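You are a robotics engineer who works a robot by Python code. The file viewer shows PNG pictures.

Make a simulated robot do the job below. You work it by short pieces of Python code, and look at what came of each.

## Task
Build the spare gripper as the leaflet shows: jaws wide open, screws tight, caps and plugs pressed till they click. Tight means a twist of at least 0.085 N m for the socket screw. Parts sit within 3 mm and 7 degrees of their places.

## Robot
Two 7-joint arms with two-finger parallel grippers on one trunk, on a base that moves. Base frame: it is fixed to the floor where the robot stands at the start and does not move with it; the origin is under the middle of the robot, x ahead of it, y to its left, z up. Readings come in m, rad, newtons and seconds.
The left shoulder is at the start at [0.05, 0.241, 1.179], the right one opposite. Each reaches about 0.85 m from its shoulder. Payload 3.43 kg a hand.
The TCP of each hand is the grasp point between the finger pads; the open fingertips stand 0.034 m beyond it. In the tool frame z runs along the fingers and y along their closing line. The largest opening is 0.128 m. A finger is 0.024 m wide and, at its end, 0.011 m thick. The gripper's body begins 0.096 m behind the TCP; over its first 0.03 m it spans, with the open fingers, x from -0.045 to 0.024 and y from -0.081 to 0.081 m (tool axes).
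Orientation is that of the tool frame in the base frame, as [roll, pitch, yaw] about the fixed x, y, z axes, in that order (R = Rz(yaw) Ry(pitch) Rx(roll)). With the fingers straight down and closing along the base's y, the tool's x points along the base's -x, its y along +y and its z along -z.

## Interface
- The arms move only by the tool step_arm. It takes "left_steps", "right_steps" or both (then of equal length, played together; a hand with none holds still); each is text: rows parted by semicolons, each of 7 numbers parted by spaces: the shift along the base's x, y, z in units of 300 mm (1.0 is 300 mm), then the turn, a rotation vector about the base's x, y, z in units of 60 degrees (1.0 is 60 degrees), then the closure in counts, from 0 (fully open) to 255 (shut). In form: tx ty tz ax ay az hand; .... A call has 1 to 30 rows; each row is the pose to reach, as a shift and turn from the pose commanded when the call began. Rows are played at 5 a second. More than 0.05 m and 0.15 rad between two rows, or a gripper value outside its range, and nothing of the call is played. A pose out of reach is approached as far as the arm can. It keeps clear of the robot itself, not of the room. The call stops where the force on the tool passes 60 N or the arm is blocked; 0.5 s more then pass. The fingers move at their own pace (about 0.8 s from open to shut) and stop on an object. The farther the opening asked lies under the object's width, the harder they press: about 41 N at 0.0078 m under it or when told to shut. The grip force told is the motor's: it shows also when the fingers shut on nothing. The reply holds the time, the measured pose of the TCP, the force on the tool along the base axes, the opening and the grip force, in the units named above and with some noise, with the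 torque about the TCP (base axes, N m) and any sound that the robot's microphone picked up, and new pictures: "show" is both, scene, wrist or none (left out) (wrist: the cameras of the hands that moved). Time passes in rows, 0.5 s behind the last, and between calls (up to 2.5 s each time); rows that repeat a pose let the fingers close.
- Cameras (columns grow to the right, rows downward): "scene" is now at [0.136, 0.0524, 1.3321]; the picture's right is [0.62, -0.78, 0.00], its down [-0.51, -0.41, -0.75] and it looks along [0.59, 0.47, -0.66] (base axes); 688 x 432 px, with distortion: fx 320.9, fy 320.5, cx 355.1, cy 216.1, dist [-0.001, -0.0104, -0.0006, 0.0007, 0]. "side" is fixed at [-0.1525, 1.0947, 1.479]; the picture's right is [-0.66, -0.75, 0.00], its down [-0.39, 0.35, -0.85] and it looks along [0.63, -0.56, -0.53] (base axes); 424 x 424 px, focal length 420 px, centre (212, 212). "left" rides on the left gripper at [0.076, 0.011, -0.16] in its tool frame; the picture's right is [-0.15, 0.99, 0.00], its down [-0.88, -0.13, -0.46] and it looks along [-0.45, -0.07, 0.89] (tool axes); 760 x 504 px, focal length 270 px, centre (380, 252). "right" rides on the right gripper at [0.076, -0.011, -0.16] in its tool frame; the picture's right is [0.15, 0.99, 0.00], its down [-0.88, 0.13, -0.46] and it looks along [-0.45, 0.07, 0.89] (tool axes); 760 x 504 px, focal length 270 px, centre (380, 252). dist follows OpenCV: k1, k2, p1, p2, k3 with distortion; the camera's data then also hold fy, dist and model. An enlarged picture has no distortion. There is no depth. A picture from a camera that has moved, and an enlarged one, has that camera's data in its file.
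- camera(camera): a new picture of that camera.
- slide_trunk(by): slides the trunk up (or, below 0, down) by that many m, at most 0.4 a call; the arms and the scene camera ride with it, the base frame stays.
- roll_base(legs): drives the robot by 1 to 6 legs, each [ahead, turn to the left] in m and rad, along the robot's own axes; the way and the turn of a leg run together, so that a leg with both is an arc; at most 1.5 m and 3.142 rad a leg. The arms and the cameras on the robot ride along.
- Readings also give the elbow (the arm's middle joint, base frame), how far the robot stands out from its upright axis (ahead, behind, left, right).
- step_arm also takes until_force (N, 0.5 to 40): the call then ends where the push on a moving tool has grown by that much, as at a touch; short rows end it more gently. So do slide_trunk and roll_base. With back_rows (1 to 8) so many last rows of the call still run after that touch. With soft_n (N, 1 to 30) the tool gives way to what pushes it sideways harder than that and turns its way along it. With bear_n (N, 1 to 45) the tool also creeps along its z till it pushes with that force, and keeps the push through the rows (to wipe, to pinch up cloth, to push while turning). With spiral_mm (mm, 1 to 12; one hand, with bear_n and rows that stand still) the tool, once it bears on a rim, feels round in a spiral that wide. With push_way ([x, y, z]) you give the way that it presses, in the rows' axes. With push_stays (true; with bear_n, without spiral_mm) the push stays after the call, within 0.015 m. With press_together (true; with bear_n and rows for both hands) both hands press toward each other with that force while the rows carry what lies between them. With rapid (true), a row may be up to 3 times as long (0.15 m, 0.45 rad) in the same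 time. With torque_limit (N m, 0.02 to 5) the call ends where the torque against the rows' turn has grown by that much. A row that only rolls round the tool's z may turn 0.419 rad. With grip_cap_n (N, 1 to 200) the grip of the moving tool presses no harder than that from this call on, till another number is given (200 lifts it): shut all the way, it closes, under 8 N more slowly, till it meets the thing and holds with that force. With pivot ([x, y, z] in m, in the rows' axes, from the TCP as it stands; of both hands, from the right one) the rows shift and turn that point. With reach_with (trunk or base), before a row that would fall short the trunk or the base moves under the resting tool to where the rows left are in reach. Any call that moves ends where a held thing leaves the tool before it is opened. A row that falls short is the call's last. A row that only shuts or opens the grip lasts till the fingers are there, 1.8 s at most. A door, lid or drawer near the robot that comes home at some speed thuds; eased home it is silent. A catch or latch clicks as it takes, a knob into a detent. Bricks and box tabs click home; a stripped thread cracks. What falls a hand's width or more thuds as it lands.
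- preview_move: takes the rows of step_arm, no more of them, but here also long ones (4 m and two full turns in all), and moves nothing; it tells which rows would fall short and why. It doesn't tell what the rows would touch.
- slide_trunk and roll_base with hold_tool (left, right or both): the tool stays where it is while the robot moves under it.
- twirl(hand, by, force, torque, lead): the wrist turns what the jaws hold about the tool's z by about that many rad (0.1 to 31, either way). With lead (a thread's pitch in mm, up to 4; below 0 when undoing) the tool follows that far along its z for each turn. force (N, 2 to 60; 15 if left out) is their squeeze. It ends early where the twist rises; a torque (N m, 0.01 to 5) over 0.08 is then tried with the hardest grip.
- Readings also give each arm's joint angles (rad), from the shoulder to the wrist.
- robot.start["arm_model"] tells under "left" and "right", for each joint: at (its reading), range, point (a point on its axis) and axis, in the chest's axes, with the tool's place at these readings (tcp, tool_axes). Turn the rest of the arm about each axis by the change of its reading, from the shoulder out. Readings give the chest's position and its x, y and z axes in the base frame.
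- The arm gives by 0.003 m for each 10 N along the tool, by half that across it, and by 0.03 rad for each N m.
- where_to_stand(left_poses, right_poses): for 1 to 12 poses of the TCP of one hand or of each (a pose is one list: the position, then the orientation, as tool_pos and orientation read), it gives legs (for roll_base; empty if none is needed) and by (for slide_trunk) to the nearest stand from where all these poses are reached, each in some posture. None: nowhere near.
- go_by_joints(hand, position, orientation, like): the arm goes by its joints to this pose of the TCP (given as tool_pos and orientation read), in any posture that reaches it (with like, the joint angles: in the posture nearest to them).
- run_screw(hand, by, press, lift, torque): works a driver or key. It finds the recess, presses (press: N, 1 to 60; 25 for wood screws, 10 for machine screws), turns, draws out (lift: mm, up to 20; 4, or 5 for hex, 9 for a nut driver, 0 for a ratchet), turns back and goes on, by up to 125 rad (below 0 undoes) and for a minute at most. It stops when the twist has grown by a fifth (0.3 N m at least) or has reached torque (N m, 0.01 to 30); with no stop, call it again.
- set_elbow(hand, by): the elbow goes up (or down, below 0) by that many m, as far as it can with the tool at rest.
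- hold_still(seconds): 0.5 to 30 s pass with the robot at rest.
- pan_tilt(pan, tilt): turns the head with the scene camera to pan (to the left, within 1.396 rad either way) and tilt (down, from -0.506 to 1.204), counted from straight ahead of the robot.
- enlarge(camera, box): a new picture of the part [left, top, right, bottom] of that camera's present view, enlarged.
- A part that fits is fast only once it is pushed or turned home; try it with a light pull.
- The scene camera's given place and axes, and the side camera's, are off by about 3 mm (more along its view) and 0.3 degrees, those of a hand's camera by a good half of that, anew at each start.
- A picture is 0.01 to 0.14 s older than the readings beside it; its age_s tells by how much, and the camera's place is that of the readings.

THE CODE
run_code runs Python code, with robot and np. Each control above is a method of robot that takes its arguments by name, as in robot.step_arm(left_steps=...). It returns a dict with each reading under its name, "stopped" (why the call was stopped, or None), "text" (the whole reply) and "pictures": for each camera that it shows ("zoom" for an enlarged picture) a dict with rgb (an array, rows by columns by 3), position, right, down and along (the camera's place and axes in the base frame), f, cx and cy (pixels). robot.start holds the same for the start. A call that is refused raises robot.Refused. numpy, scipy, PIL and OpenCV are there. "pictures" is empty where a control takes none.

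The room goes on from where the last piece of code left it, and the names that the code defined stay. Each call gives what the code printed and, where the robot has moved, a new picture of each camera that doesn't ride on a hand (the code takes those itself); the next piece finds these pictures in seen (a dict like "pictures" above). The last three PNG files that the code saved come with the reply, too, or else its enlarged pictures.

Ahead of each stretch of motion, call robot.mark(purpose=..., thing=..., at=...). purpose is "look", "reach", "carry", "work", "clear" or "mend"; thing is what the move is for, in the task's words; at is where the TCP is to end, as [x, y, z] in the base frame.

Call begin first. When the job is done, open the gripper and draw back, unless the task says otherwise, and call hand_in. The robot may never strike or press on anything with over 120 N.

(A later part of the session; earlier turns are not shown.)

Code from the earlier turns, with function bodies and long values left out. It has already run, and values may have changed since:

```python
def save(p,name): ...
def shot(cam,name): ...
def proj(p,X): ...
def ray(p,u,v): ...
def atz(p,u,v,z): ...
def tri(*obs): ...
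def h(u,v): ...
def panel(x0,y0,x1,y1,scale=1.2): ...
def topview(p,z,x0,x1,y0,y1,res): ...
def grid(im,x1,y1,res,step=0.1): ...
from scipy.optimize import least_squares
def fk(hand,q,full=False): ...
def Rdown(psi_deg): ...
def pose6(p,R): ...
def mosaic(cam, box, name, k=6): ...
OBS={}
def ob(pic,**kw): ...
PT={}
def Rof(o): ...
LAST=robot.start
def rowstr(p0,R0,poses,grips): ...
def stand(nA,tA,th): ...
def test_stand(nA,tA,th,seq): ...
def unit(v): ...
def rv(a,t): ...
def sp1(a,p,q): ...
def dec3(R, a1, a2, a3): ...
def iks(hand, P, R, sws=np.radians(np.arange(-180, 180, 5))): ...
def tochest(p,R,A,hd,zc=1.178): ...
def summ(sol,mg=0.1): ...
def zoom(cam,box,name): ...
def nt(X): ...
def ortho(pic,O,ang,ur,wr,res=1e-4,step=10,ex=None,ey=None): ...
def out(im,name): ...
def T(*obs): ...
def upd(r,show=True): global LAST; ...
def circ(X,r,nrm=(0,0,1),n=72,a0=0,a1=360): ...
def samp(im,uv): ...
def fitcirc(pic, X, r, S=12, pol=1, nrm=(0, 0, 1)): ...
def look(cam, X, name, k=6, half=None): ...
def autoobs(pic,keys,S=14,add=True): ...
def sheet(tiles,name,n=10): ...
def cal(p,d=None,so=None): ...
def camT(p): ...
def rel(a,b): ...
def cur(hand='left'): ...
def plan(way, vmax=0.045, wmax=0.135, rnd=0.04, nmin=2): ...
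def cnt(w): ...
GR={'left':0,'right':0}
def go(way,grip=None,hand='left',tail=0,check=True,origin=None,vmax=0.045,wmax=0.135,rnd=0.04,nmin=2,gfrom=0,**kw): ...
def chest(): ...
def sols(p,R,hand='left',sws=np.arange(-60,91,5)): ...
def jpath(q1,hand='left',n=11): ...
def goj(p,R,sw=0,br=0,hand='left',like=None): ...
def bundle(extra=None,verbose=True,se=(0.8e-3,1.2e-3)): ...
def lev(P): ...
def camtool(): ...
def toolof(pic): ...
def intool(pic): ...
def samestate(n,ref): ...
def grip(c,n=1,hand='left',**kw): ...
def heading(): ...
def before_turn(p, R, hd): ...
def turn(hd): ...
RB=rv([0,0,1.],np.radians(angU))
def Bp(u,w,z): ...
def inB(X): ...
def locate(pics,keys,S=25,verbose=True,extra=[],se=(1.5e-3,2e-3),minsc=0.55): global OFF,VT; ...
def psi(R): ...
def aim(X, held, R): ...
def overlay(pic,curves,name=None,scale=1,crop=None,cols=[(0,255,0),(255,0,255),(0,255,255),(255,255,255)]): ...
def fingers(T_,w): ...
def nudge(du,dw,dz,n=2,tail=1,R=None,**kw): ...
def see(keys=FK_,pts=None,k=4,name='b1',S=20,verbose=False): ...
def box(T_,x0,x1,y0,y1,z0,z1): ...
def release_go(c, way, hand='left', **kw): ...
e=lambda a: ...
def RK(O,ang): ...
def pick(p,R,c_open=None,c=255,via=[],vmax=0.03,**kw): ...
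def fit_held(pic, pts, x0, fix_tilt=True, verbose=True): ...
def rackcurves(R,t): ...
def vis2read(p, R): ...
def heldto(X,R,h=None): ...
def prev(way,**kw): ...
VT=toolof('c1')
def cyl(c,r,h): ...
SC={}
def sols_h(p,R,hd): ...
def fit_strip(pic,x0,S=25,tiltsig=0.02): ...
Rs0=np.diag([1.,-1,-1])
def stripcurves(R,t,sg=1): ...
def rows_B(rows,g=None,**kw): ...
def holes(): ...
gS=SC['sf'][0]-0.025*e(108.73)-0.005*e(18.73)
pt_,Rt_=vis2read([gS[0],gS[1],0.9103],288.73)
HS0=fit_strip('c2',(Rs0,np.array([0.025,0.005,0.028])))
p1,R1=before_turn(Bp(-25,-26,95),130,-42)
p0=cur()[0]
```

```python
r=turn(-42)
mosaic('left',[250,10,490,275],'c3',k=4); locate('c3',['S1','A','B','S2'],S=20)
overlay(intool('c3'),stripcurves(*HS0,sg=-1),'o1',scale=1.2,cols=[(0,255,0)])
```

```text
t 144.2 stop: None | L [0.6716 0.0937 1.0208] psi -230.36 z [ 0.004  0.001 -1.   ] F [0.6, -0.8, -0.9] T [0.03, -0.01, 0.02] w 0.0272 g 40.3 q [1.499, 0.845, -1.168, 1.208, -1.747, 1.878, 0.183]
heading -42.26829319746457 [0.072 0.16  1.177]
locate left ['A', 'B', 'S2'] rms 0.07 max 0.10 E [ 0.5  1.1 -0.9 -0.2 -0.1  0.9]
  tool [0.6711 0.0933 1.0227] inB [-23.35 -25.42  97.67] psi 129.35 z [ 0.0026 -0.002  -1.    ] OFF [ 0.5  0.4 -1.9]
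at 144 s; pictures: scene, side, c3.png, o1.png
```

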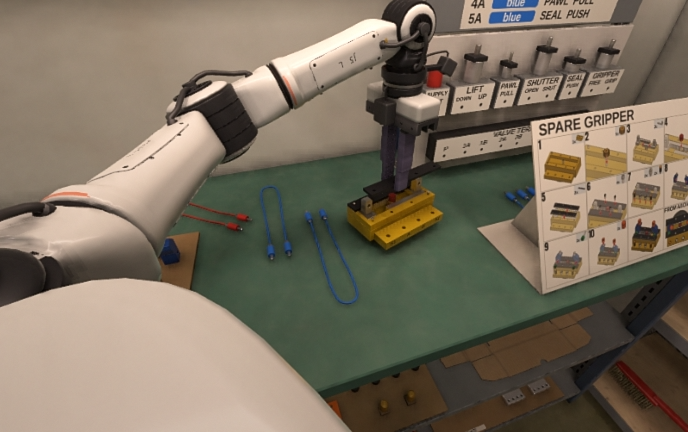

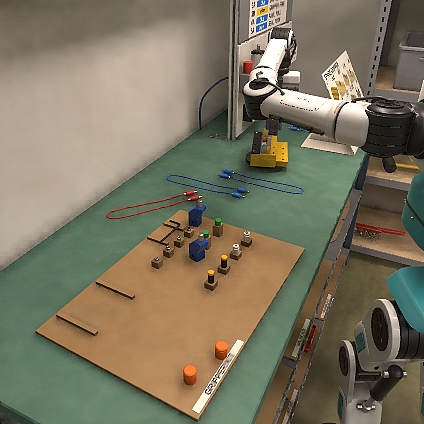

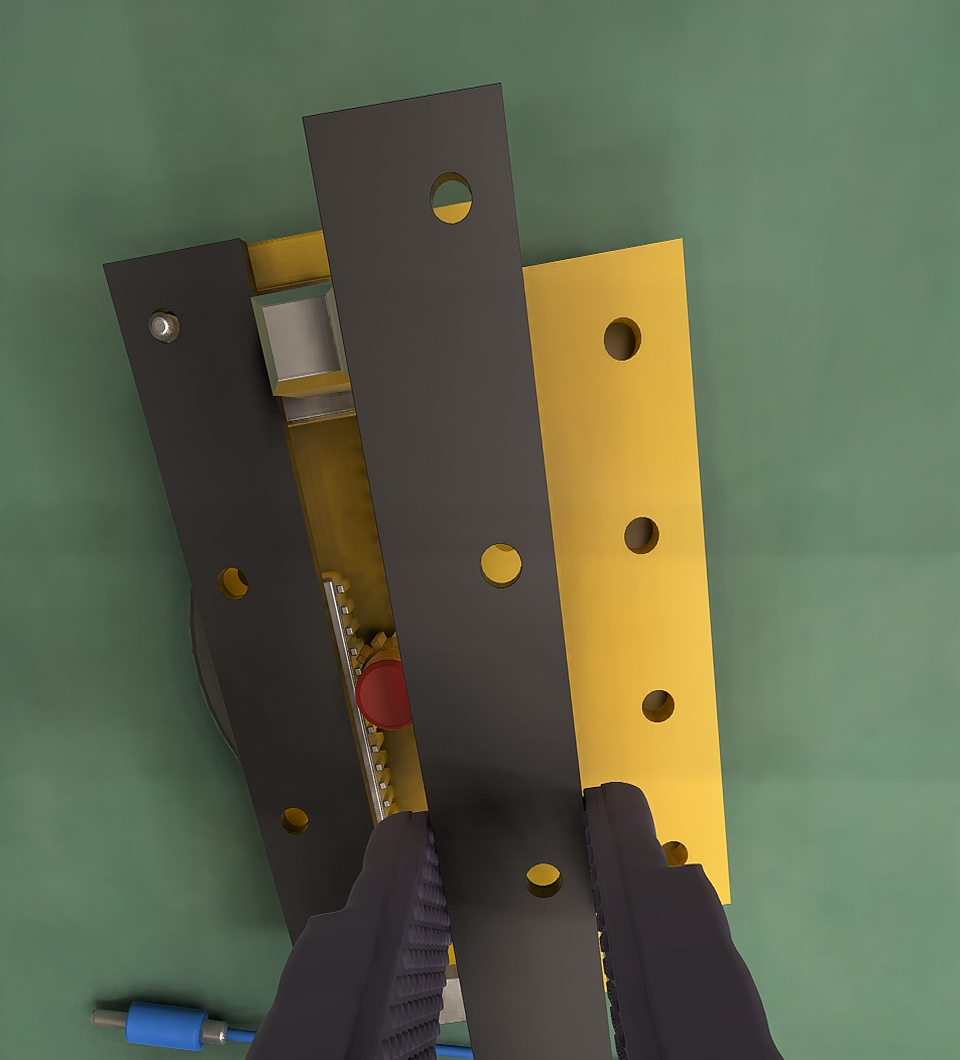

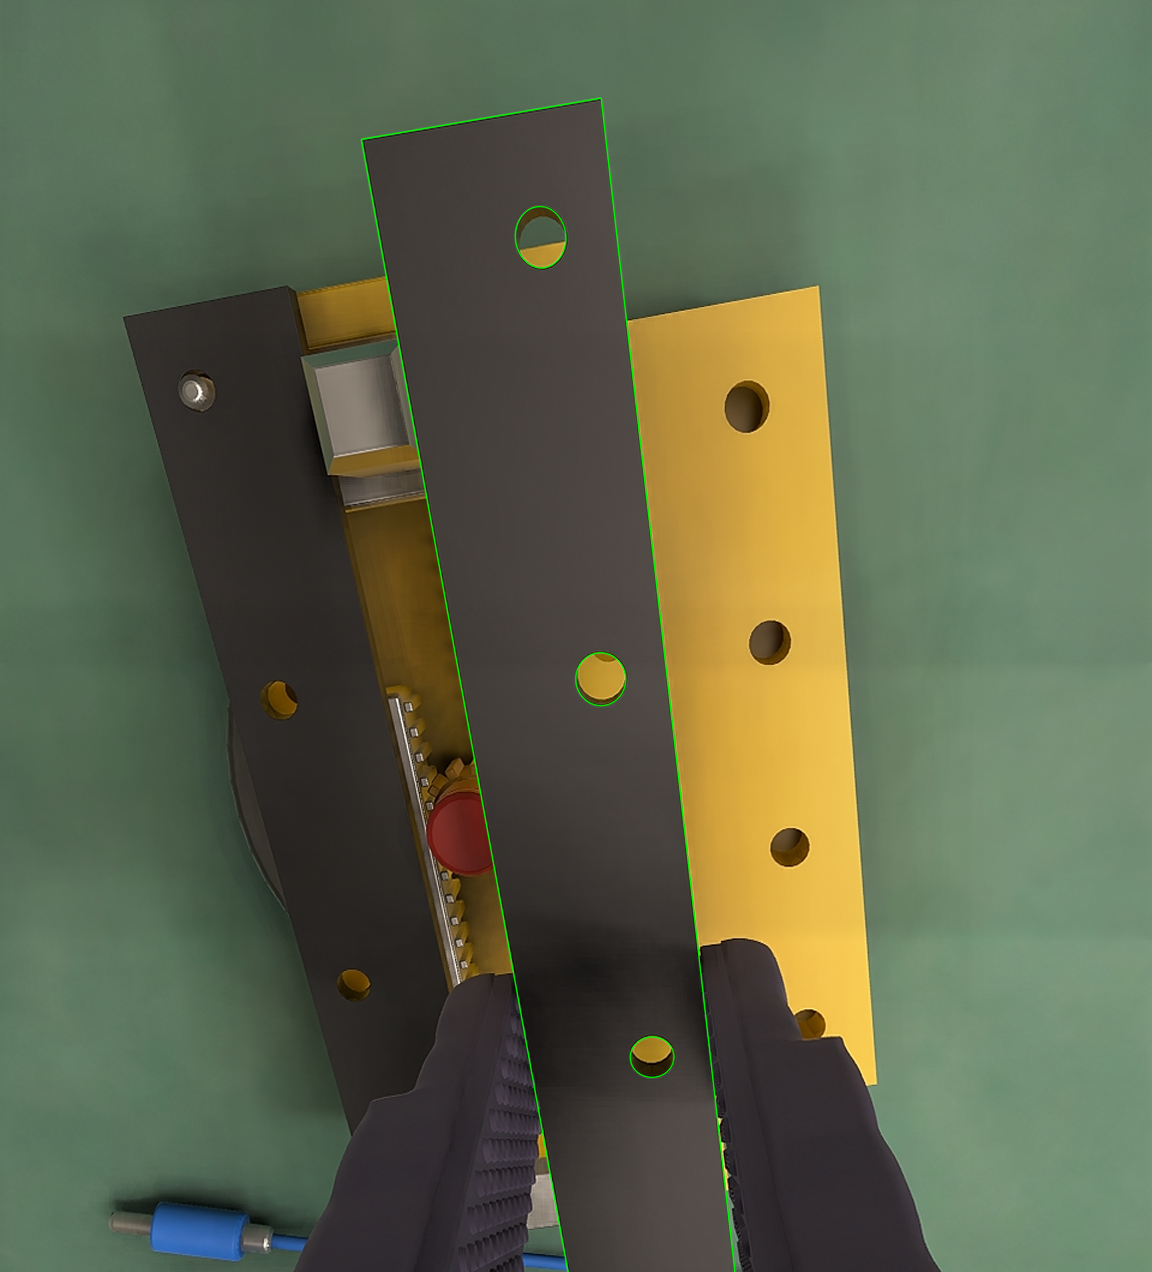

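```python
locate('c3',['A','B','S2'],S=20,extra=[('c3',PT['dBR'],np.array([160.3,326.5]),'dBR')])
HS=HS0; held=HS[1].copy(); Rt=RB@HS[0].T; print(psi(Rt))
r=go([heldto(Bp(0,-31,45),Rt),heldto(Bp(0,-31,16.5),Rt)],vmax=0.025,tail=1,rnd=0.02)
look('left',[PT[k] for k in ['A','S2','dBR','dFR']],'b1',k=4); locate('b1',['A','B','S2'],S=20); holes()
print(proj(cal('b1'),PT['dBR']))
```

```text
locate left ['dBR', 'A', 'B', 'S2'] rms 0.08 max 0.14 E [ 0.5  1.1 -1.  -0.  -0.   0.7]
  tool [0.671  0.0933 1.0227] inB [-23.38 -25.41  97.72] psi 129.37 z [ 0.0027 -0.0022 -1.    ] OFF [ 0.6  0.4 -1.9]
130.43614028126746
t 145.5 stop: None | L [0.671  0.0937 0.9649] psi -229.62 z [ 0.002 -0.001 -1.   ] F [0.2, -0.2, -1.2] T [0.0, 0.0, 0.01] w 0.0272 g 40.4 q [1.391, 0.871, -1.185, 1.25, -1.765, 1.768, 0.208]
    left joints allow a turn about the tool's z of : [3.142, -2.793]
locate left ['A', 'B', 'S2'] rms 0.05 max 0.08 E [-0.4  0.6 -0.7 -0.  -0.3  0.4]
  tool [0.6701 0.0943 0.967 ] inB [-24.7  -25.47  41.98] psi 130.17 z [ 0.0022 -0.0013 -1.    ] OFF [ 0.9 -0.6 -2.1]
holes [array([ 78.78, -30.76,  15.35]), array([-77.22, -30.04,  15.53])]
[ 44.3384 109.624 ]
at 146 s; pictures: scene, side, b1.png
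```

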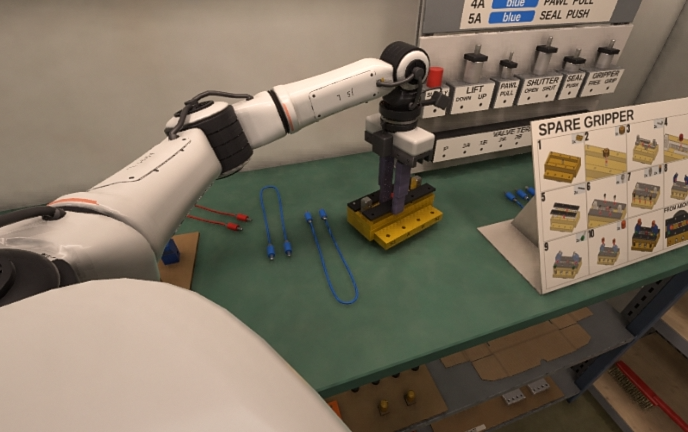

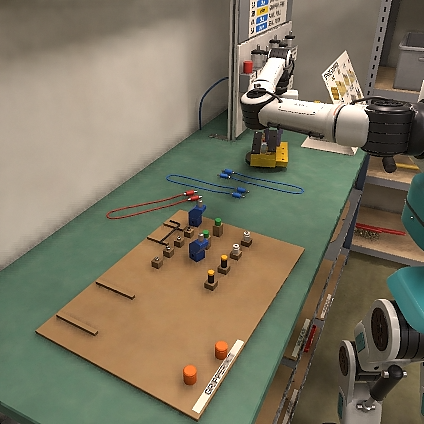

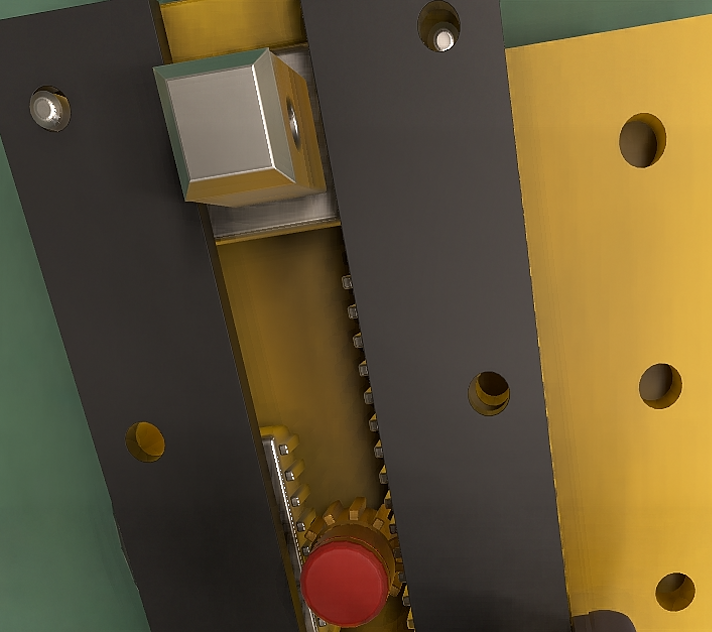

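```python
def see2():
    look('left',[PT[k] for k in ['A','S2','dBR','dFR']],'b1',k=4); locate('b1',['A','B','S2'],S=20,verbose=False); holes()
r=rows_B([(-0.6,-0.55,-z,0.25) for z in (0.7,3,5.5,8,10.5)],until_force=4); see2()
look('scene',Bp(0,-10,5),'b2')
```

```text
t 147.2 stop: stopped in row 5 (left hand): the force on the tool changed by as much as was asked; the commanded pose now lies on the row's line, as far along as the tool got | L [0.6695 0.0943 0.9574] psi -229.10 z [ 0.002  0.    -1.   ] F [0.3, -0.1, 1.3] T [0.01, 0.02, 0.02] w 0.0272 g 41.1 q [1.377, 0.876, -1.185, 1.258, -1.765, 1.754, 0.222]
    left joints allow a turn about the tool's z of : [3.142, -2.793]
    stopped in row 5 (left hand) : the force on the tool changed by as much as was asked; the commanded pose now lies on the row's line, as far along as the tool got
holes [array([ 77.61, -30.66,   8.46]), array([-78.39, -31.36,   8.9 ])]
at 147 s; pictures: scene, side, b1.png, b2.png
```

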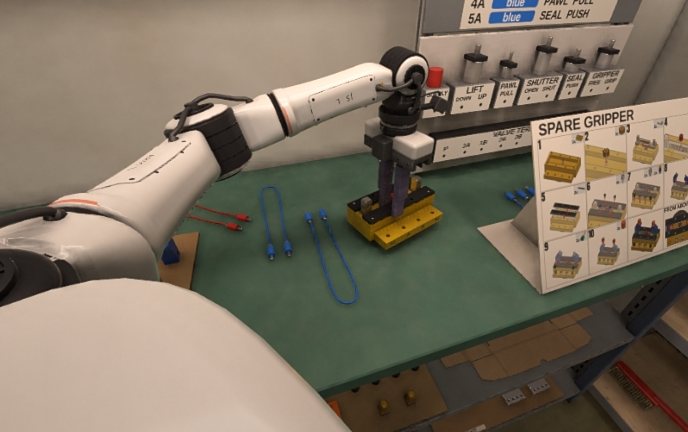

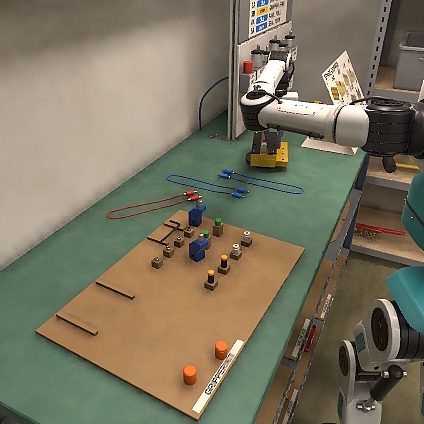

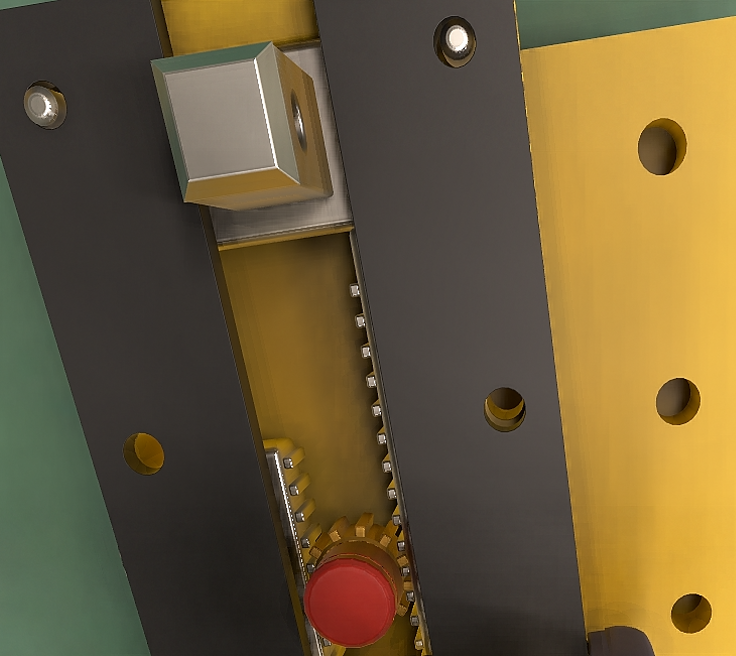

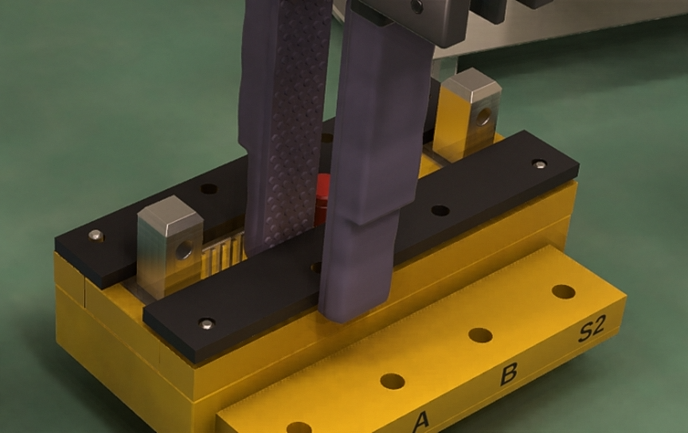

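```python
uB=RB[:,0]; wB=RB[:,1]; zB=np.array([0,0,1.])
def Rpin(al):
    a=np.radians(al); z=wB*np.sin(a)-zB*np.cos(a); x=wB*np.cos(a)+zB*np.sin(a); return np.stack([x,np.cross(z,x),z],1)
def best(sol,sw=None):
    c=[s for s in sol if s[2]==1 and -25<=s[0]<=25 and 0.3<s[3][0]<2.7 and s[3][2]<0] if sw is None else sol
    if not c: return None
    s=max(c,key=lambda s:s[4]); return round(s[0]),s[3].round(2),round(s[4],2)
K2={'scr1':(PT['scr1']+[0,0,0.029],70),'sens1':(PT['sens1']+[0,0,0.02],70),'sens1h':(PT['sens1']+[0,0,0.11],70),'fit2':(PT['fit2']+[0,0,0.02],50),'fit2h':(PT['fit2']+[0,0,0.11],50),'fit1h':(PT['fit1']+[0,0,0.11],50),'blue1':([0.445,0.603,0.95],157),'blue1h':([0.445,0.603,1.06],157),'blue2':([0.553,0.52,0.95],23),'hBR':(Bp(28,31,42),40),'S2':(Bp(63,-63,20),40),'blueR':(Bp(62,0,125),130),'orR':(Bp(55,0,125),40)}
for st in [(0.088,-0.02,-42),(0.088,-0.04,-38)]:
    A,hd=stand(*st); print(st)
    for k,(p,R) in K2.items():
        P,Rc=tochest(p,R,A,hd); print('  ',k,round(np.linalg.norm(P-0.236*Rc[:,2]-[0.05,0.241,0]),3),best(iks('left',P,Rc,np.radians(np.arange(-25,26,5)))))
    for al in [70,85]:
        for u in [-69,69]:
            R=Rpin(al); P,Rc=tochest(Bp(u,-35,19)-0.03*R[:,2],R,A,hd); s=iks('left',P,Rc,np.radians(np.arange(-90,91,5))); print('   pin',al,u,summ(s),best([x for x in s if x[2]==1 and x[1]==0],1))
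```

```text
(0.088, -0.02, -42)
   scr1 0.539 (15, array([ 1.29,  1.94, -1.56,  1.11, -1.37,  1.4 , -2.43]), np.float64(0.58))
   sens1 0.445 (25, array([ 1.18,  2.4 , -1.64,  1.64, -1.29,  1.23, -2.4 ]), np.float64(0.16))
   sens1h 0.451 (-10, array([ 1.58,  2.39, -1.33,  1.61, -1.56,  1.81, -2.35]), np.float64(0.18))
   fit2 0.321 (15, array([ 1.29,  2.34, -1.55,  2.17, -1.51,  1.31, -2.11]), np.float64(0.23))
   fit2h 0.328 (-5, array([ 1.52,  2.33, -1.31,  2.14, -1.42,  1.74, -2.1 ]), np.float64(0.24))
   fit1h 0.364 (-10, array([ 1.62,  2.38, -1.35,  2.  , -1.49,  1.82, -2.3 ]), np.float64(0.19))
   blue1 0.441 (0, array([ 1.55,  2.18, -1.54,  1.66, -1.56,  1.58, -0.58]), np.float64(0.38))
   blue1h 0.457 (10, array([ 1.07,  2.24, -1.1 ,  1.59, -1.26,  1.63, -0.63]), np.float64(0.32))
   blue2 0.447 (0, array([ 1.53,  1.86, -1.52,  1.63, -1.56,  1.58, -2.63]), np.float64(0.37))
   hBR 0.548 (20, array([ 1.82,  0.57, -1.99,  1.05, -1.25,  1.44, -1.69]), np.float64(0.57))
   S2 0.53 (20, array([ 1.78,  0.45, -1.96,  1.18, -1.28,  1.38, -1.44]), np.float64(0.61))
   blueR 0.569 (25, array([ 1.96,  0.4 , -2.05,  0.88, -1.1 ,  1.56, -0.14]), np.float64(0.44))
   orR 0.563 (25, array([ 1.97,  0.43, -2.06,  0.93, -1.1 ,  1.55, -1.69]), np.float64(0.45))
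   pin 70 -69  s0w1:[-90,-80],[45,45] s0w0:[-90,-80],[45,45] (-90, array([ 0.2 , -0.11, -0.51,  1.95,  1.87,  1.76,  0.99]), np.float64(0.25))
   pin 70 69  s0w1:[-90,-70],[30,50] s0w0:[-90,-70],[30,50] (45, array([ 1.76, -0.07, -2.37,  1.32, -1.99,  1.76,  2.45]), np.float64(0.2))
   pin 85 -69  s0w1:[-90,-75] s0w0:[-90,-75] (-90, array([ 0.11, -0.07, -0.56,  1.82,  1.64,  1.63,  1.19]), np.float64(0.33))
   pin 85 69  s0w1:[-90,-60] s0w0:[-90,-60] (-75, array([ 0.59, -0.17, -0.68,  1.18,  1.87,  1.75,  1.41]), np.float64(0.23))
(0.088, -0.04, -38)
   scr1 0.552 (10, array([ 1.38,  1.83, -1.56,  1.02, -1.44,  1.45, -2.46]), np.float64(0.54))
   sens1 0.457 (25, array([ 1.15,  2.3 , -1.59,  1.59, -1.28,  1.24, -2.42]), np.float64(0.26))
   sens1h 0.463 (-5, array([ 1.48,  2.3 , -1.33,  1.56, -1.51,  1.75, -2.38]), np.float64(0.26))
   fit2 0.334 (10, array([ 1.38,  2.25, -1.57,  2.12, -1.54,  1.39, -2.13]), np.float64(0.32))
   fit2h 0.34 (0, array([ 1.4 ,  2.26, -1.26,  2.09, -1.39,  1.67, -2.14]), np.float64(0.31))
   fit1h 0.376 (-5, array([ 1.51,  2.3 , -1.33,  1.95, -1.46,  1.74, -2.33]), np.float64(0.26))
   blue1 0.454 (5, array([ 1.42,  2.09, -1.49,  1.6 , -1.5 ,  1.52, -0.61]), np.float64(0.48))
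   blue1h 0.469 (15, array([ 0.91,  2.18, -1.01,  1.53, -1.21,  1.57, -0.68]), np.float64(0.38))
   blue2 0.459 (0, array([ 1.51,  1.77, -1.5 ,  1.57, -1.56,  1.58, -2.66]), np.float64(0.34))
   hBR 0.553 (20, array([ 1.81,  0.51, -1.97,  1.01, -1.24,  1.44, -1.73]), np.float64(0.57))
   S2 0.532 (20, array([ 1.78,  0.4 , -1.95,  1.16, -1.27,  1.38, -1.47]), np.float64(0.62))
   blueR 0.573 (25, array([ 1.94,  0.34, -2.03,  0.85, -1.1 ,  1.57, -0.18]), np.float64(0.44))
   orR 0.567 (25, array([ 1.95,  0.37, -2.03,  0.9 , -1.1 ,  1.56, -1.73]), np.float64(0.45))
   pin 70 -69  s0w1:[-90,-80],[45,45] s0w0:[-90,-80],[45,45] (-90, array([ 0.19, -0.12, -0.54,  1.96,  1.89,  1.73,  0.98]), np.float64(0.28))
   pin 70 69  s0w1:[-85,-70],[30,50] s0w0:[-85,-70],[30,50] (40, array([ 1.72, -0.07, -2.29,  1.34, -2.09,  1.8 ,  2.42]), np.float64(0.21))
   pin 85 -69  s0w1:[-90,-70] s0w0:[-90,-70] (-85, array([ 0.14, -0.02, -0.65,  1.83,  1.7 ,  1.67,  1.19]), np.float64(0.34))
   pin 85 69  s0w1:[-85,-60] s0w0:[-85,-60] (-70, array([ 0.61, -0.16, -0.79,  1.2 ,  1.95,  1.78,  1.42]), np.float64(0.23))
at 147 s; pictures: none, as the robot has not moved
```

```python
A2,hd2=stand(0.088,-0.03,-40)
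def before_move(p,R,A,hd):
    c=chest()[0]*[1,1,0]; Rz=rv([0,0,1.],np.radians(heading()-hd)); R=Rdown(R) if np.isscalar(R) else R
    return c+Rz@(np.array(p)-A),Rz@R
p1,R1=before_move([PT['scr4'][0],PT['scr4'][1],1.015],65,A2,hd2); print(p1,nt(p1),summ(sols(p1,R1)))
robot.mark(purpose='clear',thing='second cover strip',at=[float(v) for v in cur()[0]+[0,0,0.06]])
p0=cur()[0]
r=release_go(cnt(0.035),[(p0+[0,0,0.075],None),(p1,R1)],grip2=cnt(0.022))
look('scene',Bp(0,-10,5),'b2')
```

```text
[0.6314 0.5058 1.015 ] [0.776 0.227 1.015]  s0w1:[90,90] s1w1:[-15,75] s1w0:[-15,70]
t 151.3 stop: None | L [0.6283 0.5053 1.0161] psi 40.26 z [ 0.001  0.    -1.   ] F [0.7, 0.1, 0.3] T [0.0, 0.02, 0.01] w 0.0225 g 0.1 q [1.41, 1.899, -1.241, 1.524, -1.525, 1.749, -2.065]
    left joints allow a turn about the tool's z of : [0.873, -5.061]
at 151 s; pictures: scene, side, b2.png
```

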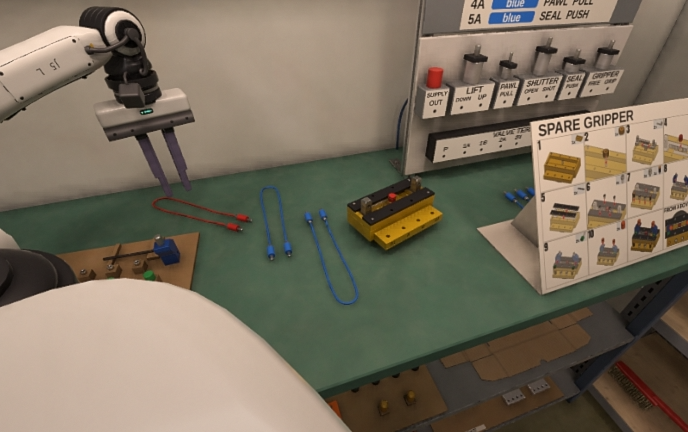

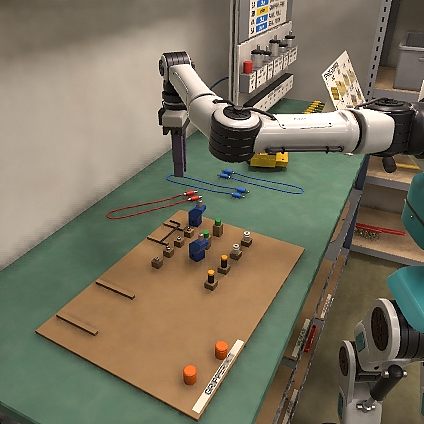

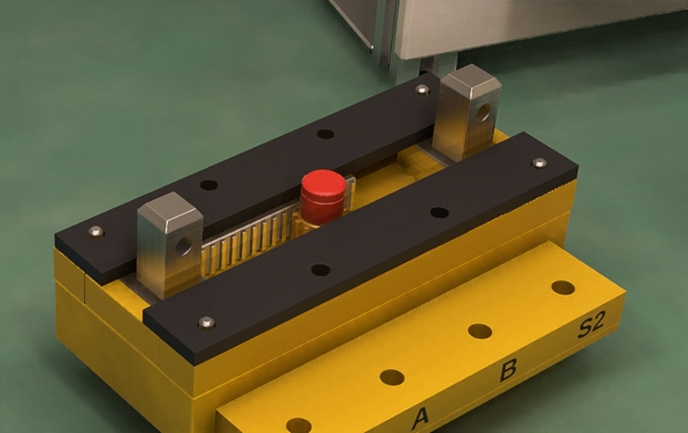

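```python
def drive_sim(legs,n=8):
    c=chest()[0]*[1,1,0]; h=np.radians(heading()); o=[]
    for a,t in legs:
        for i in range(n):
            c=c+a/n*e(np.degrees(h+t/n/2)); h+=t/n; o.append((c.copy(),h))
    return o
def res(x):
    c,h=drive_sim([[0,x[0]],[x[1],0],[0.05,np.radians(hd2-heading())-x[0]]])[-1]; return (c-A2)[:2]
x=least_squares(res,[-0.45,0.14]).x; legs=[[0,float(x[0])],[float(x[1]),0],[0.05,float(np.radians(hd2-heading())-x[0])]]; print(legs)
c0=chest()[0]*[1,1,0]; h0=np.radians(heading()); P,R=cur()
for c,h in drive_sim(legs)[7::4]:
    Rz=rv(zB,h-h0); print(round(np.degrees(h)-22.4),nt(c)[:2],[nt(c+Rz@(P+R@np.array(v)-c0))[:2].tolist() for v in [(0,0,0),(-0.024,-0.065,-0.1),(0.024,-0.065,-0.1)]])
robot.mark(purpose='reach',thing='socket screw',at=[float(v) for v in PT['scr4']+[0,0,0.029]])
r=upd(robot.roll_base(legs=legs)); print(heading(),nt(chest()[0]))
```

```text
[[0, -0.46390085559249034], [0.1455447986580387, 0], [0.05, 0.8949415538790846]]
-91 [0.071 0.16 ] [[0.73, -0.094], [0.744, -0.161], [0.696, -0.154]]
-91 [0.07  0.087] [[0.728, -0.166], [0.742, -0.234], [0.694, -0.227]]
-91 [0.068 0.014] [[0.726, -0.239], [0.74, -0.307], [0.693, -0.3]]
-66 [ 0.073 -0.01 ] [[0.776, 0.046], [0.818, -0.009], [0.772, -0.023]]
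-40 [ 0.088 -0.03 ] [[0.697, 0.325], [0.759, 0.294], [0.724, 0.261]]
t 156.4 stop: None | L [0.5057 0.5804 1.0159] psi 66.38 z [ 0.001  0.001 -1.   ] F [-0.8, 0.1, 0.4] T [0.02, 0.0, 0.02] w 0.0225 g 0.0 q [1.405, 1.901, -1.237, 1.525, -1.525, 1.747, -2.061]
-16.205890280923217 [ 0.087 -0.027  1.178]
at 156 s; pictures: scene, side
```

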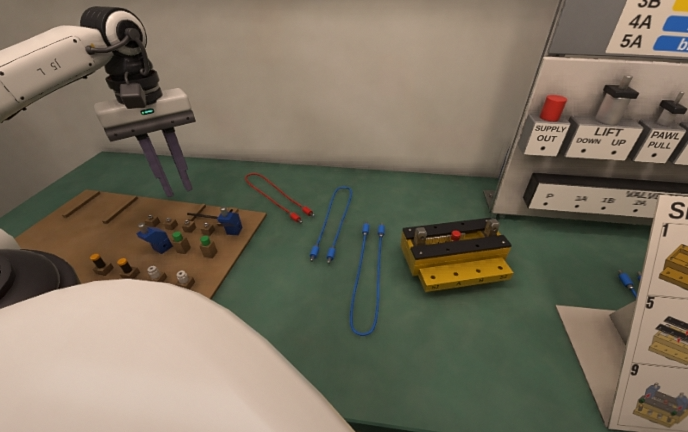

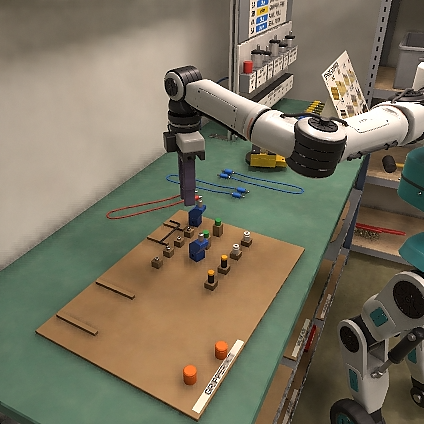

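```python
look('left',[PT[k] for k in ['fit1','fit2','scr1','scr4','blue1','blue2','gr1','gr2']]+[[0.58,0.53,0.9]],'L8kit',k=4)
look('scene',[PT[k] for k in ['fit1','fit2','scr1','scr4','blue1','blue2','gr1','gr2','sens1']]+[[0.58,0.53,0.87],[0.4,0.48,0.87]],'H8kit')
for n in ['L8kit','H8kit','L7kit']: print(n,{k:proj(cal(n),PT[k]).round().tolist() for k in ['fit1','fit2','sens1','sens2','scr1','scr2','scr3','scr4','blue1','blue2','gr1','gr2']})
```

```text
L8kit {'fit1': [756.0, 254.0], 'fit2': [563.0, 42.0], 'sens1': [1086.0, 601.0], 'sens2': [936.0, 437.0], 'scr1': [658.0, 958.0], 'scr2': [549.0, 873.0], 'scr3': [432.0, 780.0], 'scr4': [304.0, 679.0], 'blue1': [757.0, 668.0], 'blue2': [78.0, 576.0], 'gr1': [517.0, 557.0], 'gr2': [315.0, 377.0]}
H8kit {'fit1': [400.0, 429.0], 'fit2': [576.0, 458.0], 'sens1': [53.0, 360.0], 'sens2': [220.0, 387.0], 'scr1': [391.0, 118.0], 'scr2': [502.0, 133.0], 'scr3': [614.0, 149.0], 'scr4': [728.0, 164.0], 'blue1': [338.0, 165.0], 'blue2': [832.0, 66.0], 'gr1': [552.0, 224.0], 'gr2': [720.0, 248.0]}
L7kit {'fit1': [822.0, -635.0], 'fit2': [468.0, -562.0], 'sens1': [1636.0, -845.0], 'sens2': [1223.0, -758.0], 'scr1': [1275.0, 247.0], 'scr2': [1084.0, 274.0], 'scr3': [897.0, 298.0], 'scr4': [716.0, 323.0], 'blue1': [1251.0, -306.0], 'blue2': [488.0, 370.0], 'gr1': [829.0, -27.0], 'gr2': [523.0, 23.0]}
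at 156 s; pictures: L8kit.png, H8kit.png
```

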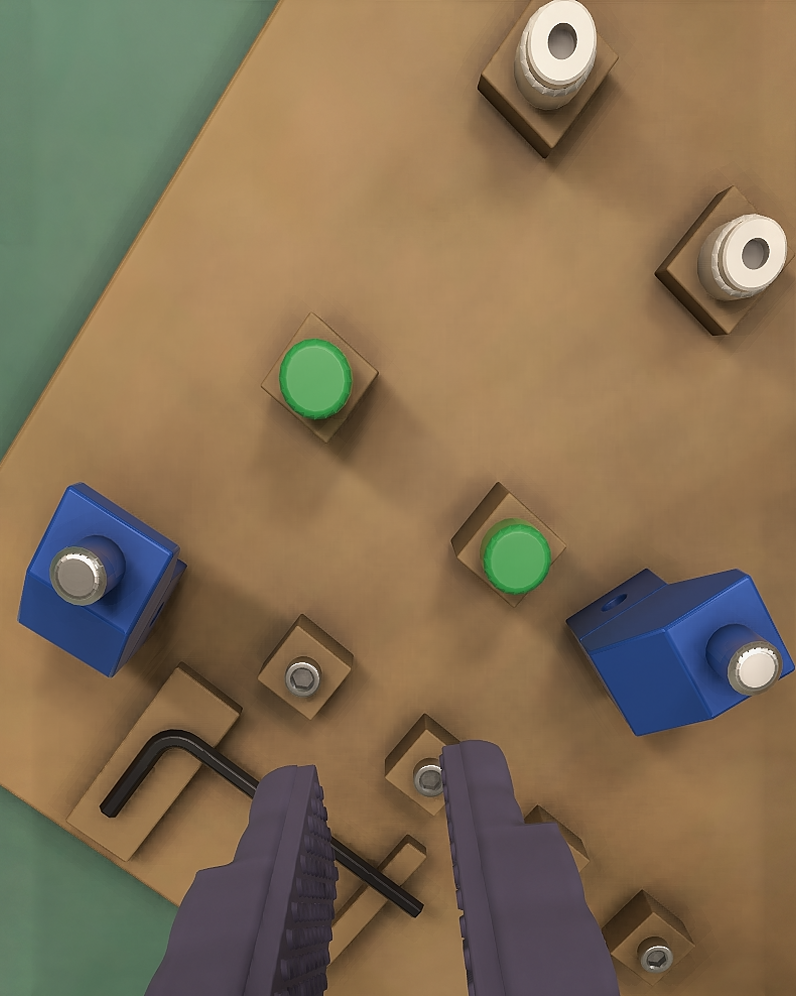

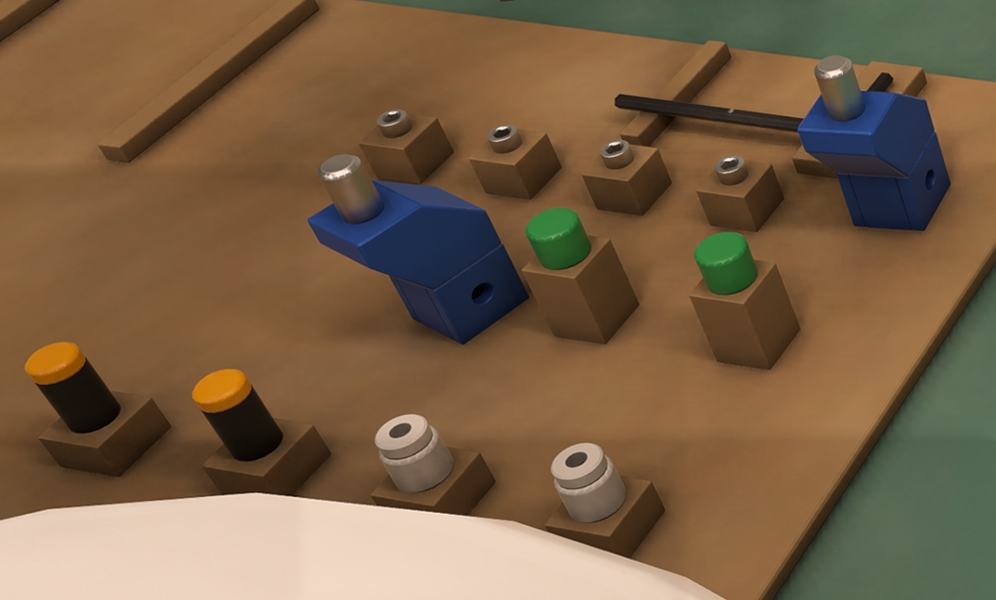

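```python
ob('L8kit',fit1=(756,253),fit2=(562.5,41),scr1=(656,959),scr3=(429.5,780),scr4=(302,679),blue1=(755.5,667.5),blue2=(76.5,575),gr1=(517,558),gr2=(315.5,379))
ob('L7kit',scr1=(1287,236),scr2=(1095,263),scr3=(906,288),scr4=(723,313),blue2=(498,355),gr2=(535,14))
ob('H8kit',fit1=(401,431),fit2=(577,460),sens1=(54,358),sens2=(221,386),scr1=(392,118),scr2=(502,133),scr3=(615,149),scr4=(730,164.5),blue1=(339,163),blue2=(833,65),gr1=(553,223),gr2=(721,247))
KP=['fit1','fit2','sens1','sens2','scr1','scr2','scr3','scr4','blue1','blue2','gr1','gr2']
for it in range(2):
    for n in ['L7kit','H8kit','L8kit']:
        locate(n,[],extra=[(n,PT[k],np.array(uv,float),k) for (p,k),uv in OBS.items() if p==n],verbose=it==1)
    for k in KP:
        X,er=T(*[(p,*uv) for (p,kk),uv in OBS.items() if kk==k and p not in('h_kit0',)]); PT[k]=X
        if it: print(k,X,er)
print('scr block top',T(('L8kit',353,663),('H8kit',700,199))[0],T(('L8kit',311,719),('H8kit',756,207))[0],T(('L8kit',311,719),('L7kit',757,348)))
print('green block',T(('L8kit',378,374),('H8kit',691,298)),T(('L8kit',313,313),('H8kit',744,306)))
print('blue1 top',T(('L8kit',737,569),('H8kit',357,249)),T(('L8kit',667,627),('H8kit',425,210)),T(('L8kit',711,719),('H8kit',380,185)))
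print('blue1 foot',T(('L8kit',566,621),('H8kit',529,295)),T(('L8kit',649,568),('H8kit',463,343)),T(('L8kit',614,601),('H8kit',483,293)))
print('blue2 top',T(('L8kit',80,484),('H8kit',845,139),('L7kit',433,313)),T(('L8kit',179,549),('H8kit',799,132),('L7kit',550,282)),T(('L8kit',111,677),('L7kit',582,452)),T(('L8kit',19,620),('L7kit',484,474)))
```

```text
locate left ['scr1', 'scr2', 'scr3', 'scr4', 'blue2', 'gr2'] rms 0.59 max 1.31 E [  0.4   3.8  -1.2   2.4 -11.2  -5.7]
  tool [0.6007 0.5356 0.9571] inB [-407.53  204.76   32.07] psi 19.70 z [-0.0072 -0.0151 -0.9999] OFF [-95.   44.8  58.8]
locate scene ['fit1', 'fit2', 'sens1', 'sens2', 'scr1', 'scr2', 'scr3', 'scr4', 'blue1', 'blue2', 'gr1', 'gr2'] rms 0.72 max 1.92 E [-0.7  1.  -0.1  1.4  0.4 -0.2]
locate left ['fit1', 'fit2', 'scr1', 'scr3', 'scr4', 'blue1', 'blue2', 'gr1', 'gr2'] rms 0.64 max 1.71 E [-0.   0.4  0.5  1.7  1.8 -1.4]
  tool [0.5056 0.582  1.0175] inB [-504.17  161.64   92.48] psi 66.29 z [-0.0024 -0.0026 -1.    ] OFF [ 0.1 -1.6 -1.6]
fit1 [0.3851 0.5407 0.9013] [0.2, 0.1, 0.2, 0.3, 0.2, 0.1, 0.6]
fit2 [0.4038 0.4858 0.9013] [0.0, 0.3, 0.2, 0.2, 0.0, 0.5]
sens1 [0.3477 0.6503 0.9078] [0.1, 0.2, 0.3, 0.1, 0.3, 0.3]
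sens2 [0.3665 0.5954 0.9078] [0.1, 0.2, 0.4, 0.1, 0.2, 0.1]
scr1 [0.4806 0.6953 0.891 ] [0.1, 0.0, 0.1, 0.1, 0.0, 0.1, 0.0, 0.2]
scr2 [0.4951 0.6529 0.891 ] [0.0, 0.2, 0.1, 0.0, 0.2, 0.2]
scr3 [0.5094 0.6101 0.8909] [0.4, 0.0, 0.3, 0.2, 0.3, 0.0, 0.1]
scr4 [0.5239 0.5675 0.8909] [0.1, 0.1, 0.3, 0.1, 0.3, 0.1]
blue1 [0.4281 0.6089 0.9437] [0.4, 0.2, 0.2, 0.1, 0.1, 0.3, 0.4]
blue2 [0.541  0.5155 0.9434] [0.3, 0.0, 0.2, 0.1, 0.2, 0.2]
gr1 [0.4606 0.5667 0.9127] [0.3, 0.4, 0.8, 0.2, 0.1]
gr2 [0.4798 0.5102 0.9127] [0.2, 0.2, 0.4, 0.3, 0.1, 0.1]
scr block top [0.5117 0.5729 0.8813] [0.5369 0.5858 0.8523] (array([0.53  , 0.5801, 0.8818]), [0.2, 0.2])
green block (array([0.4679, 0.5169, 0.897 ]), [0.1, 0.1]) (array([0.4737, 0.4987, 0.8974]), [0.0, 0.0])
blue1 top (array([0.4179, 0.5946, 0.923 ]), [1.8, 1.8]) (array([0.4389, 0.597 , 0.9216]), [0.6, 0.6]) (array([0.4395, 0.6229, 0.9205]), [1.0, 1.0])
blue1 foot (array([0.4563, 0.5969, 0.8694]), [0.0, 0.0]) (array([0.4304, 0.5962, 0.8691]), [0.3, 0.3]) (array([0.4432, 0.5959, 0.8818]), [0.0, 0.0])
blue2 top (array([0.5332, 0.5013, 0.9258]), [0.7, 4.7, 4.0]) (array([0.5255, 0.5229, 0.9223]), [1.0, 0.5, 0.5]) (array([0.5622, 0.539 , 0.9042]), [0.1, 0.1]) (array([0.5727, 0.5155, 0.9044]), [0.3, 0.3])
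at 156 s; pictures: none, as the robot has not moved
```

```python
pt_,Rt_=vis2read(PT['scr4']+[0,0,0.0295],65)
r=go([(pt_+[0,0,0.045],Rt_),(pt_,Rt_)],vmax=0.03,tail=1,rnd=0.02)
look('left',PT['scr4'],'c1'); look('scene',PT['scr4'],'b2')
look('left',[PT['gr1'],PT['gr2'],PT['scr4'],PT['scr2'],PT['blue2']],'c4',k=3)
print({k:proj(cal('c4'),PT[k]).round().tolist() for k in KP})
```

```text
t 157.7 stop: None | L [0.525  0.5646 0.9186] psi 65.18 z [ 0.003  0.007 -1.   ] F [-0.3, 0.1, 1.0] T [0.01, 0.03, -0.01] w 0.0225 g 0.1 q [1.307, 1.857, -1.468, 1.553, -1.499, 1.419, -2.026]
    left joints allow a turn about the tool's z of : [0.873, -4.887]
{'fit1': [823.0, -128.0], 'fit2': [613.0, -387.0], 'sens1': [1157.0, 257.0], 'sens2': [1017.0, 82.0], 'scr1': [631.0, 600.0], 'scr2': [526.0, 524.0], 'scr3': [409.0, 439.0], 'scr4': [277.0, 343.0], 'blue1': [833.0, 364.0], 'blue2': [32.0, 280.0], 'gr1': [528.0, 226.0], 'gr2': [305.0, 33.0]}
at 158 s; pictures: scene, side, c1.png, b2.png, c4.png
```

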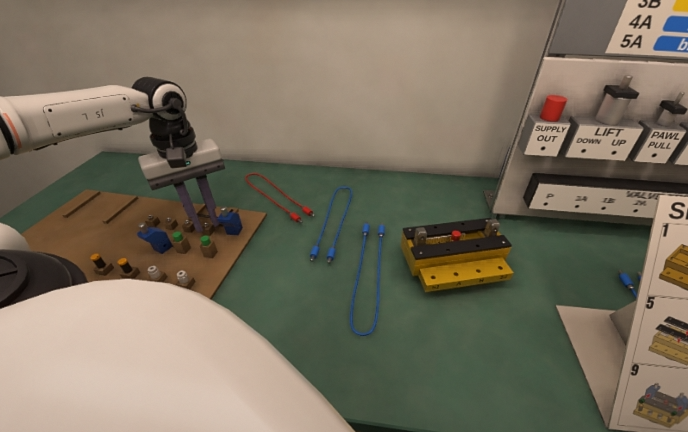

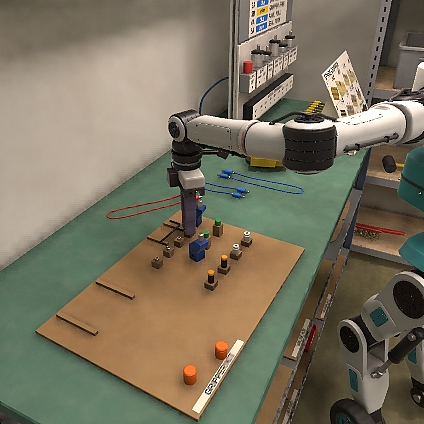

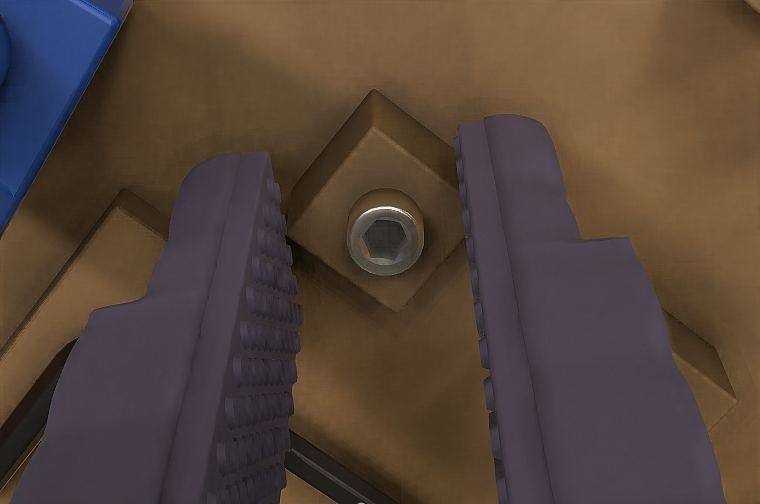

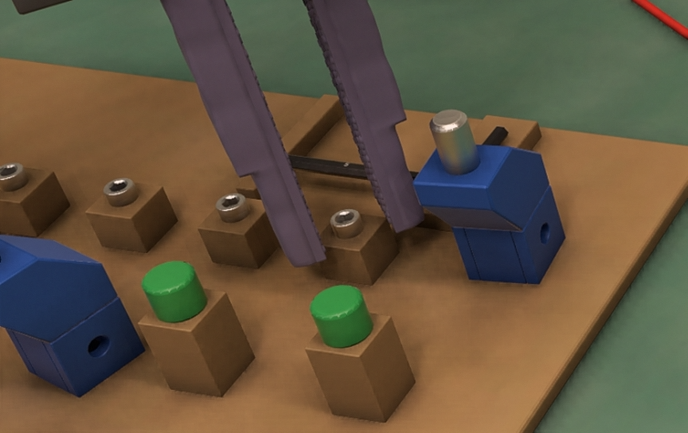

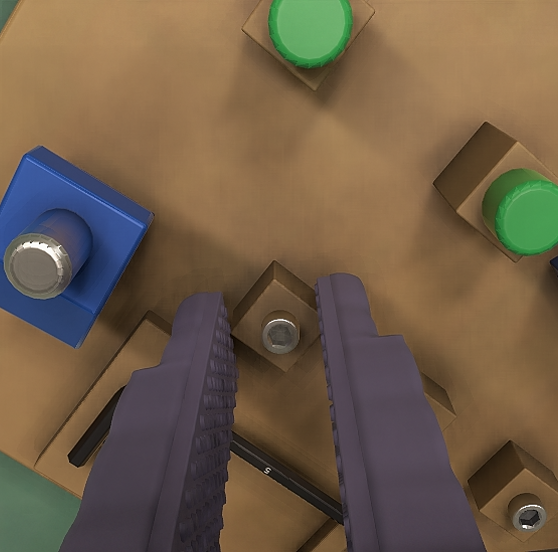

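```python
locate(['c4','c1'],[],extra=[('c4',PT[k],np.array(uv,float),k) for k,uv in dict(scr4=(281,336),scr2=(529,517),blue2=(35.5,267),gr2=(310.5,21),gr1=(533,215)).items()])
X=VT[1].T@(PT['scr4']-VT[0]); print('screw top in tool',X*1000)
pT=intool('c1'); print(atz(pT,385.7,241,X[2])*1000)
X=atz(pT,385.7,241,X[2])
overlay(pT,cyl(X,0.005,0.006),'o1',scale=5,crop=(X,70,70))
```

```text
locate left ['scr4', 'scr2', 'blue2', 'gr2', 'gr1'] rms 0.74 max 1.19 E [-0.9  2.2  0.4  0.4  0.3 -0.7]
  tool [0.5245 0.5665 0.9208] inB [-480.19  166.18   -4.18] psi 65.01 z [ 0.0012  0.0046 -1.    ] OFF [ 0.5 -1.9 -2.2]
screw top in tool [-0.495   0.9612 29.964 ]
[-0.9432  0.977  29.964 ]
at 158 s; pictures: o1.png
```

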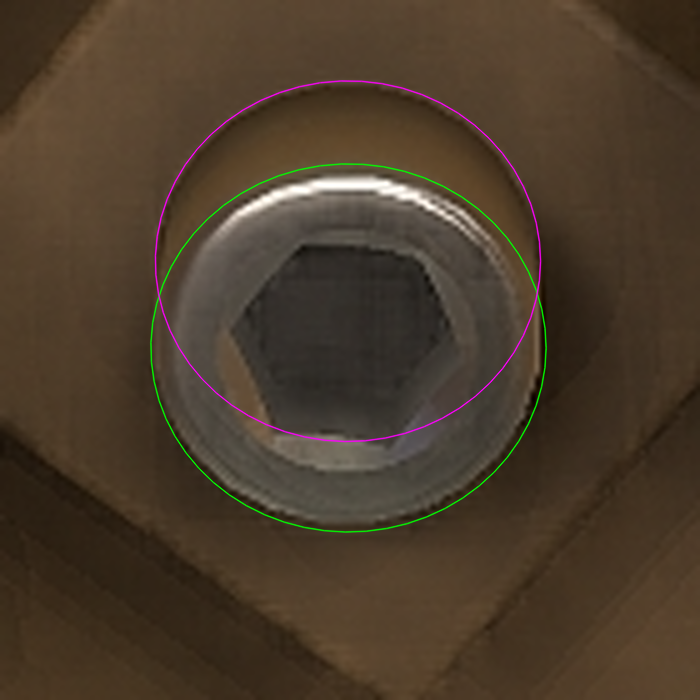

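```python
def rows_T(rows,gs,**kw):
    # rows in mm along the tool's axes
    R=cur()[1]; s='; '.join(' '.join('%.5f'%v for v in R@np.array(r_)/300)+' 0 0 0 %d'%g for r_,g in zip(rows,gs)); GR['left']=gs[-1]
    return upd(robot.step_arm(left_steps=s,**kw))
r=rows_T([(-0.3,0.8,0.5)]*3,[cnt(0.016),cnt(0.016),255])
look('left',PT['scr4'],'c2')
robot.mark(purpose='carry',thing='socket screw',at=[float(v) for v in Bp(-28,-31,50)])
p0=cur()[0]; OFF=np.array([0.0012,-0.0008,-0.0018])
r=go([(p0+[0,0,0.045],None),(p0+[-0.003,0,0.095],None),(Bp(-110,-31,95),45),(Bp(-28,-31,90)+OFF,40),(Bp(-28,-31,70)+OFF,40)],rnd=0.025,tail=1)
look('left',[PT[k] for k in ['S1','S2']]+[cur()[0]+[0,0,-0.028]],'b1',k=5); locate('b1',['S1','A','B','S2'],S=25)
look('scene',Bp(-28,-31,20),'b2'); look('side',Bp(-28,-31,20),'b3')
```

```text
t 159.3 stop: None | L [0.5252 0.5667 0.9194] psi 65.24 z [ 0.001  0.004 -1.   ] F [-0.6, 0.9, 2.3] T [-0.02, 0.01, 0.0] w 0.0084 g 40.3 q [1.307, 1.857, -1.468, 1.548, -1.497, 1.419, -2.032]
    left_mean force : [-0.77, -0.19, 2.53]
    right_mean force : [0.05, 0.28, 0.02]
    left joints allow a turn about the tool's z of : [0.873, -5.061]
t 162.9 stop: None | L [0.6631 0.0922 0.9917] psi 39.80 z [ 0.002 -0.004 -1.   ] F [-0.5, 0.0, 0.1] T [0.03, 0.01, 0.0] w 0.0084 g 40.8 q [1.518, 0.703, -1.328, 1.473, -1.63, 1.772, -1.405]
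    left joints allow a turn about the tool's z of : [1.571, -4.363]
locate left ['S1', 'A', 'B', 'S2'] rms 0.06 max 0.09 E [-0.3  1.1 -2.3 -0.2 -0.8  1.4]
  tool [0.6625 0.0932 0.9956] inB [-28.78 -32.07  70.6 ] psi 39.75 z [-0.0031 -0.0051 -1.    ] OFF [ 0.6 -1.  -3.9]
at 163 s; pictures: scene, side, b1.png, b2.png, b3.png
```

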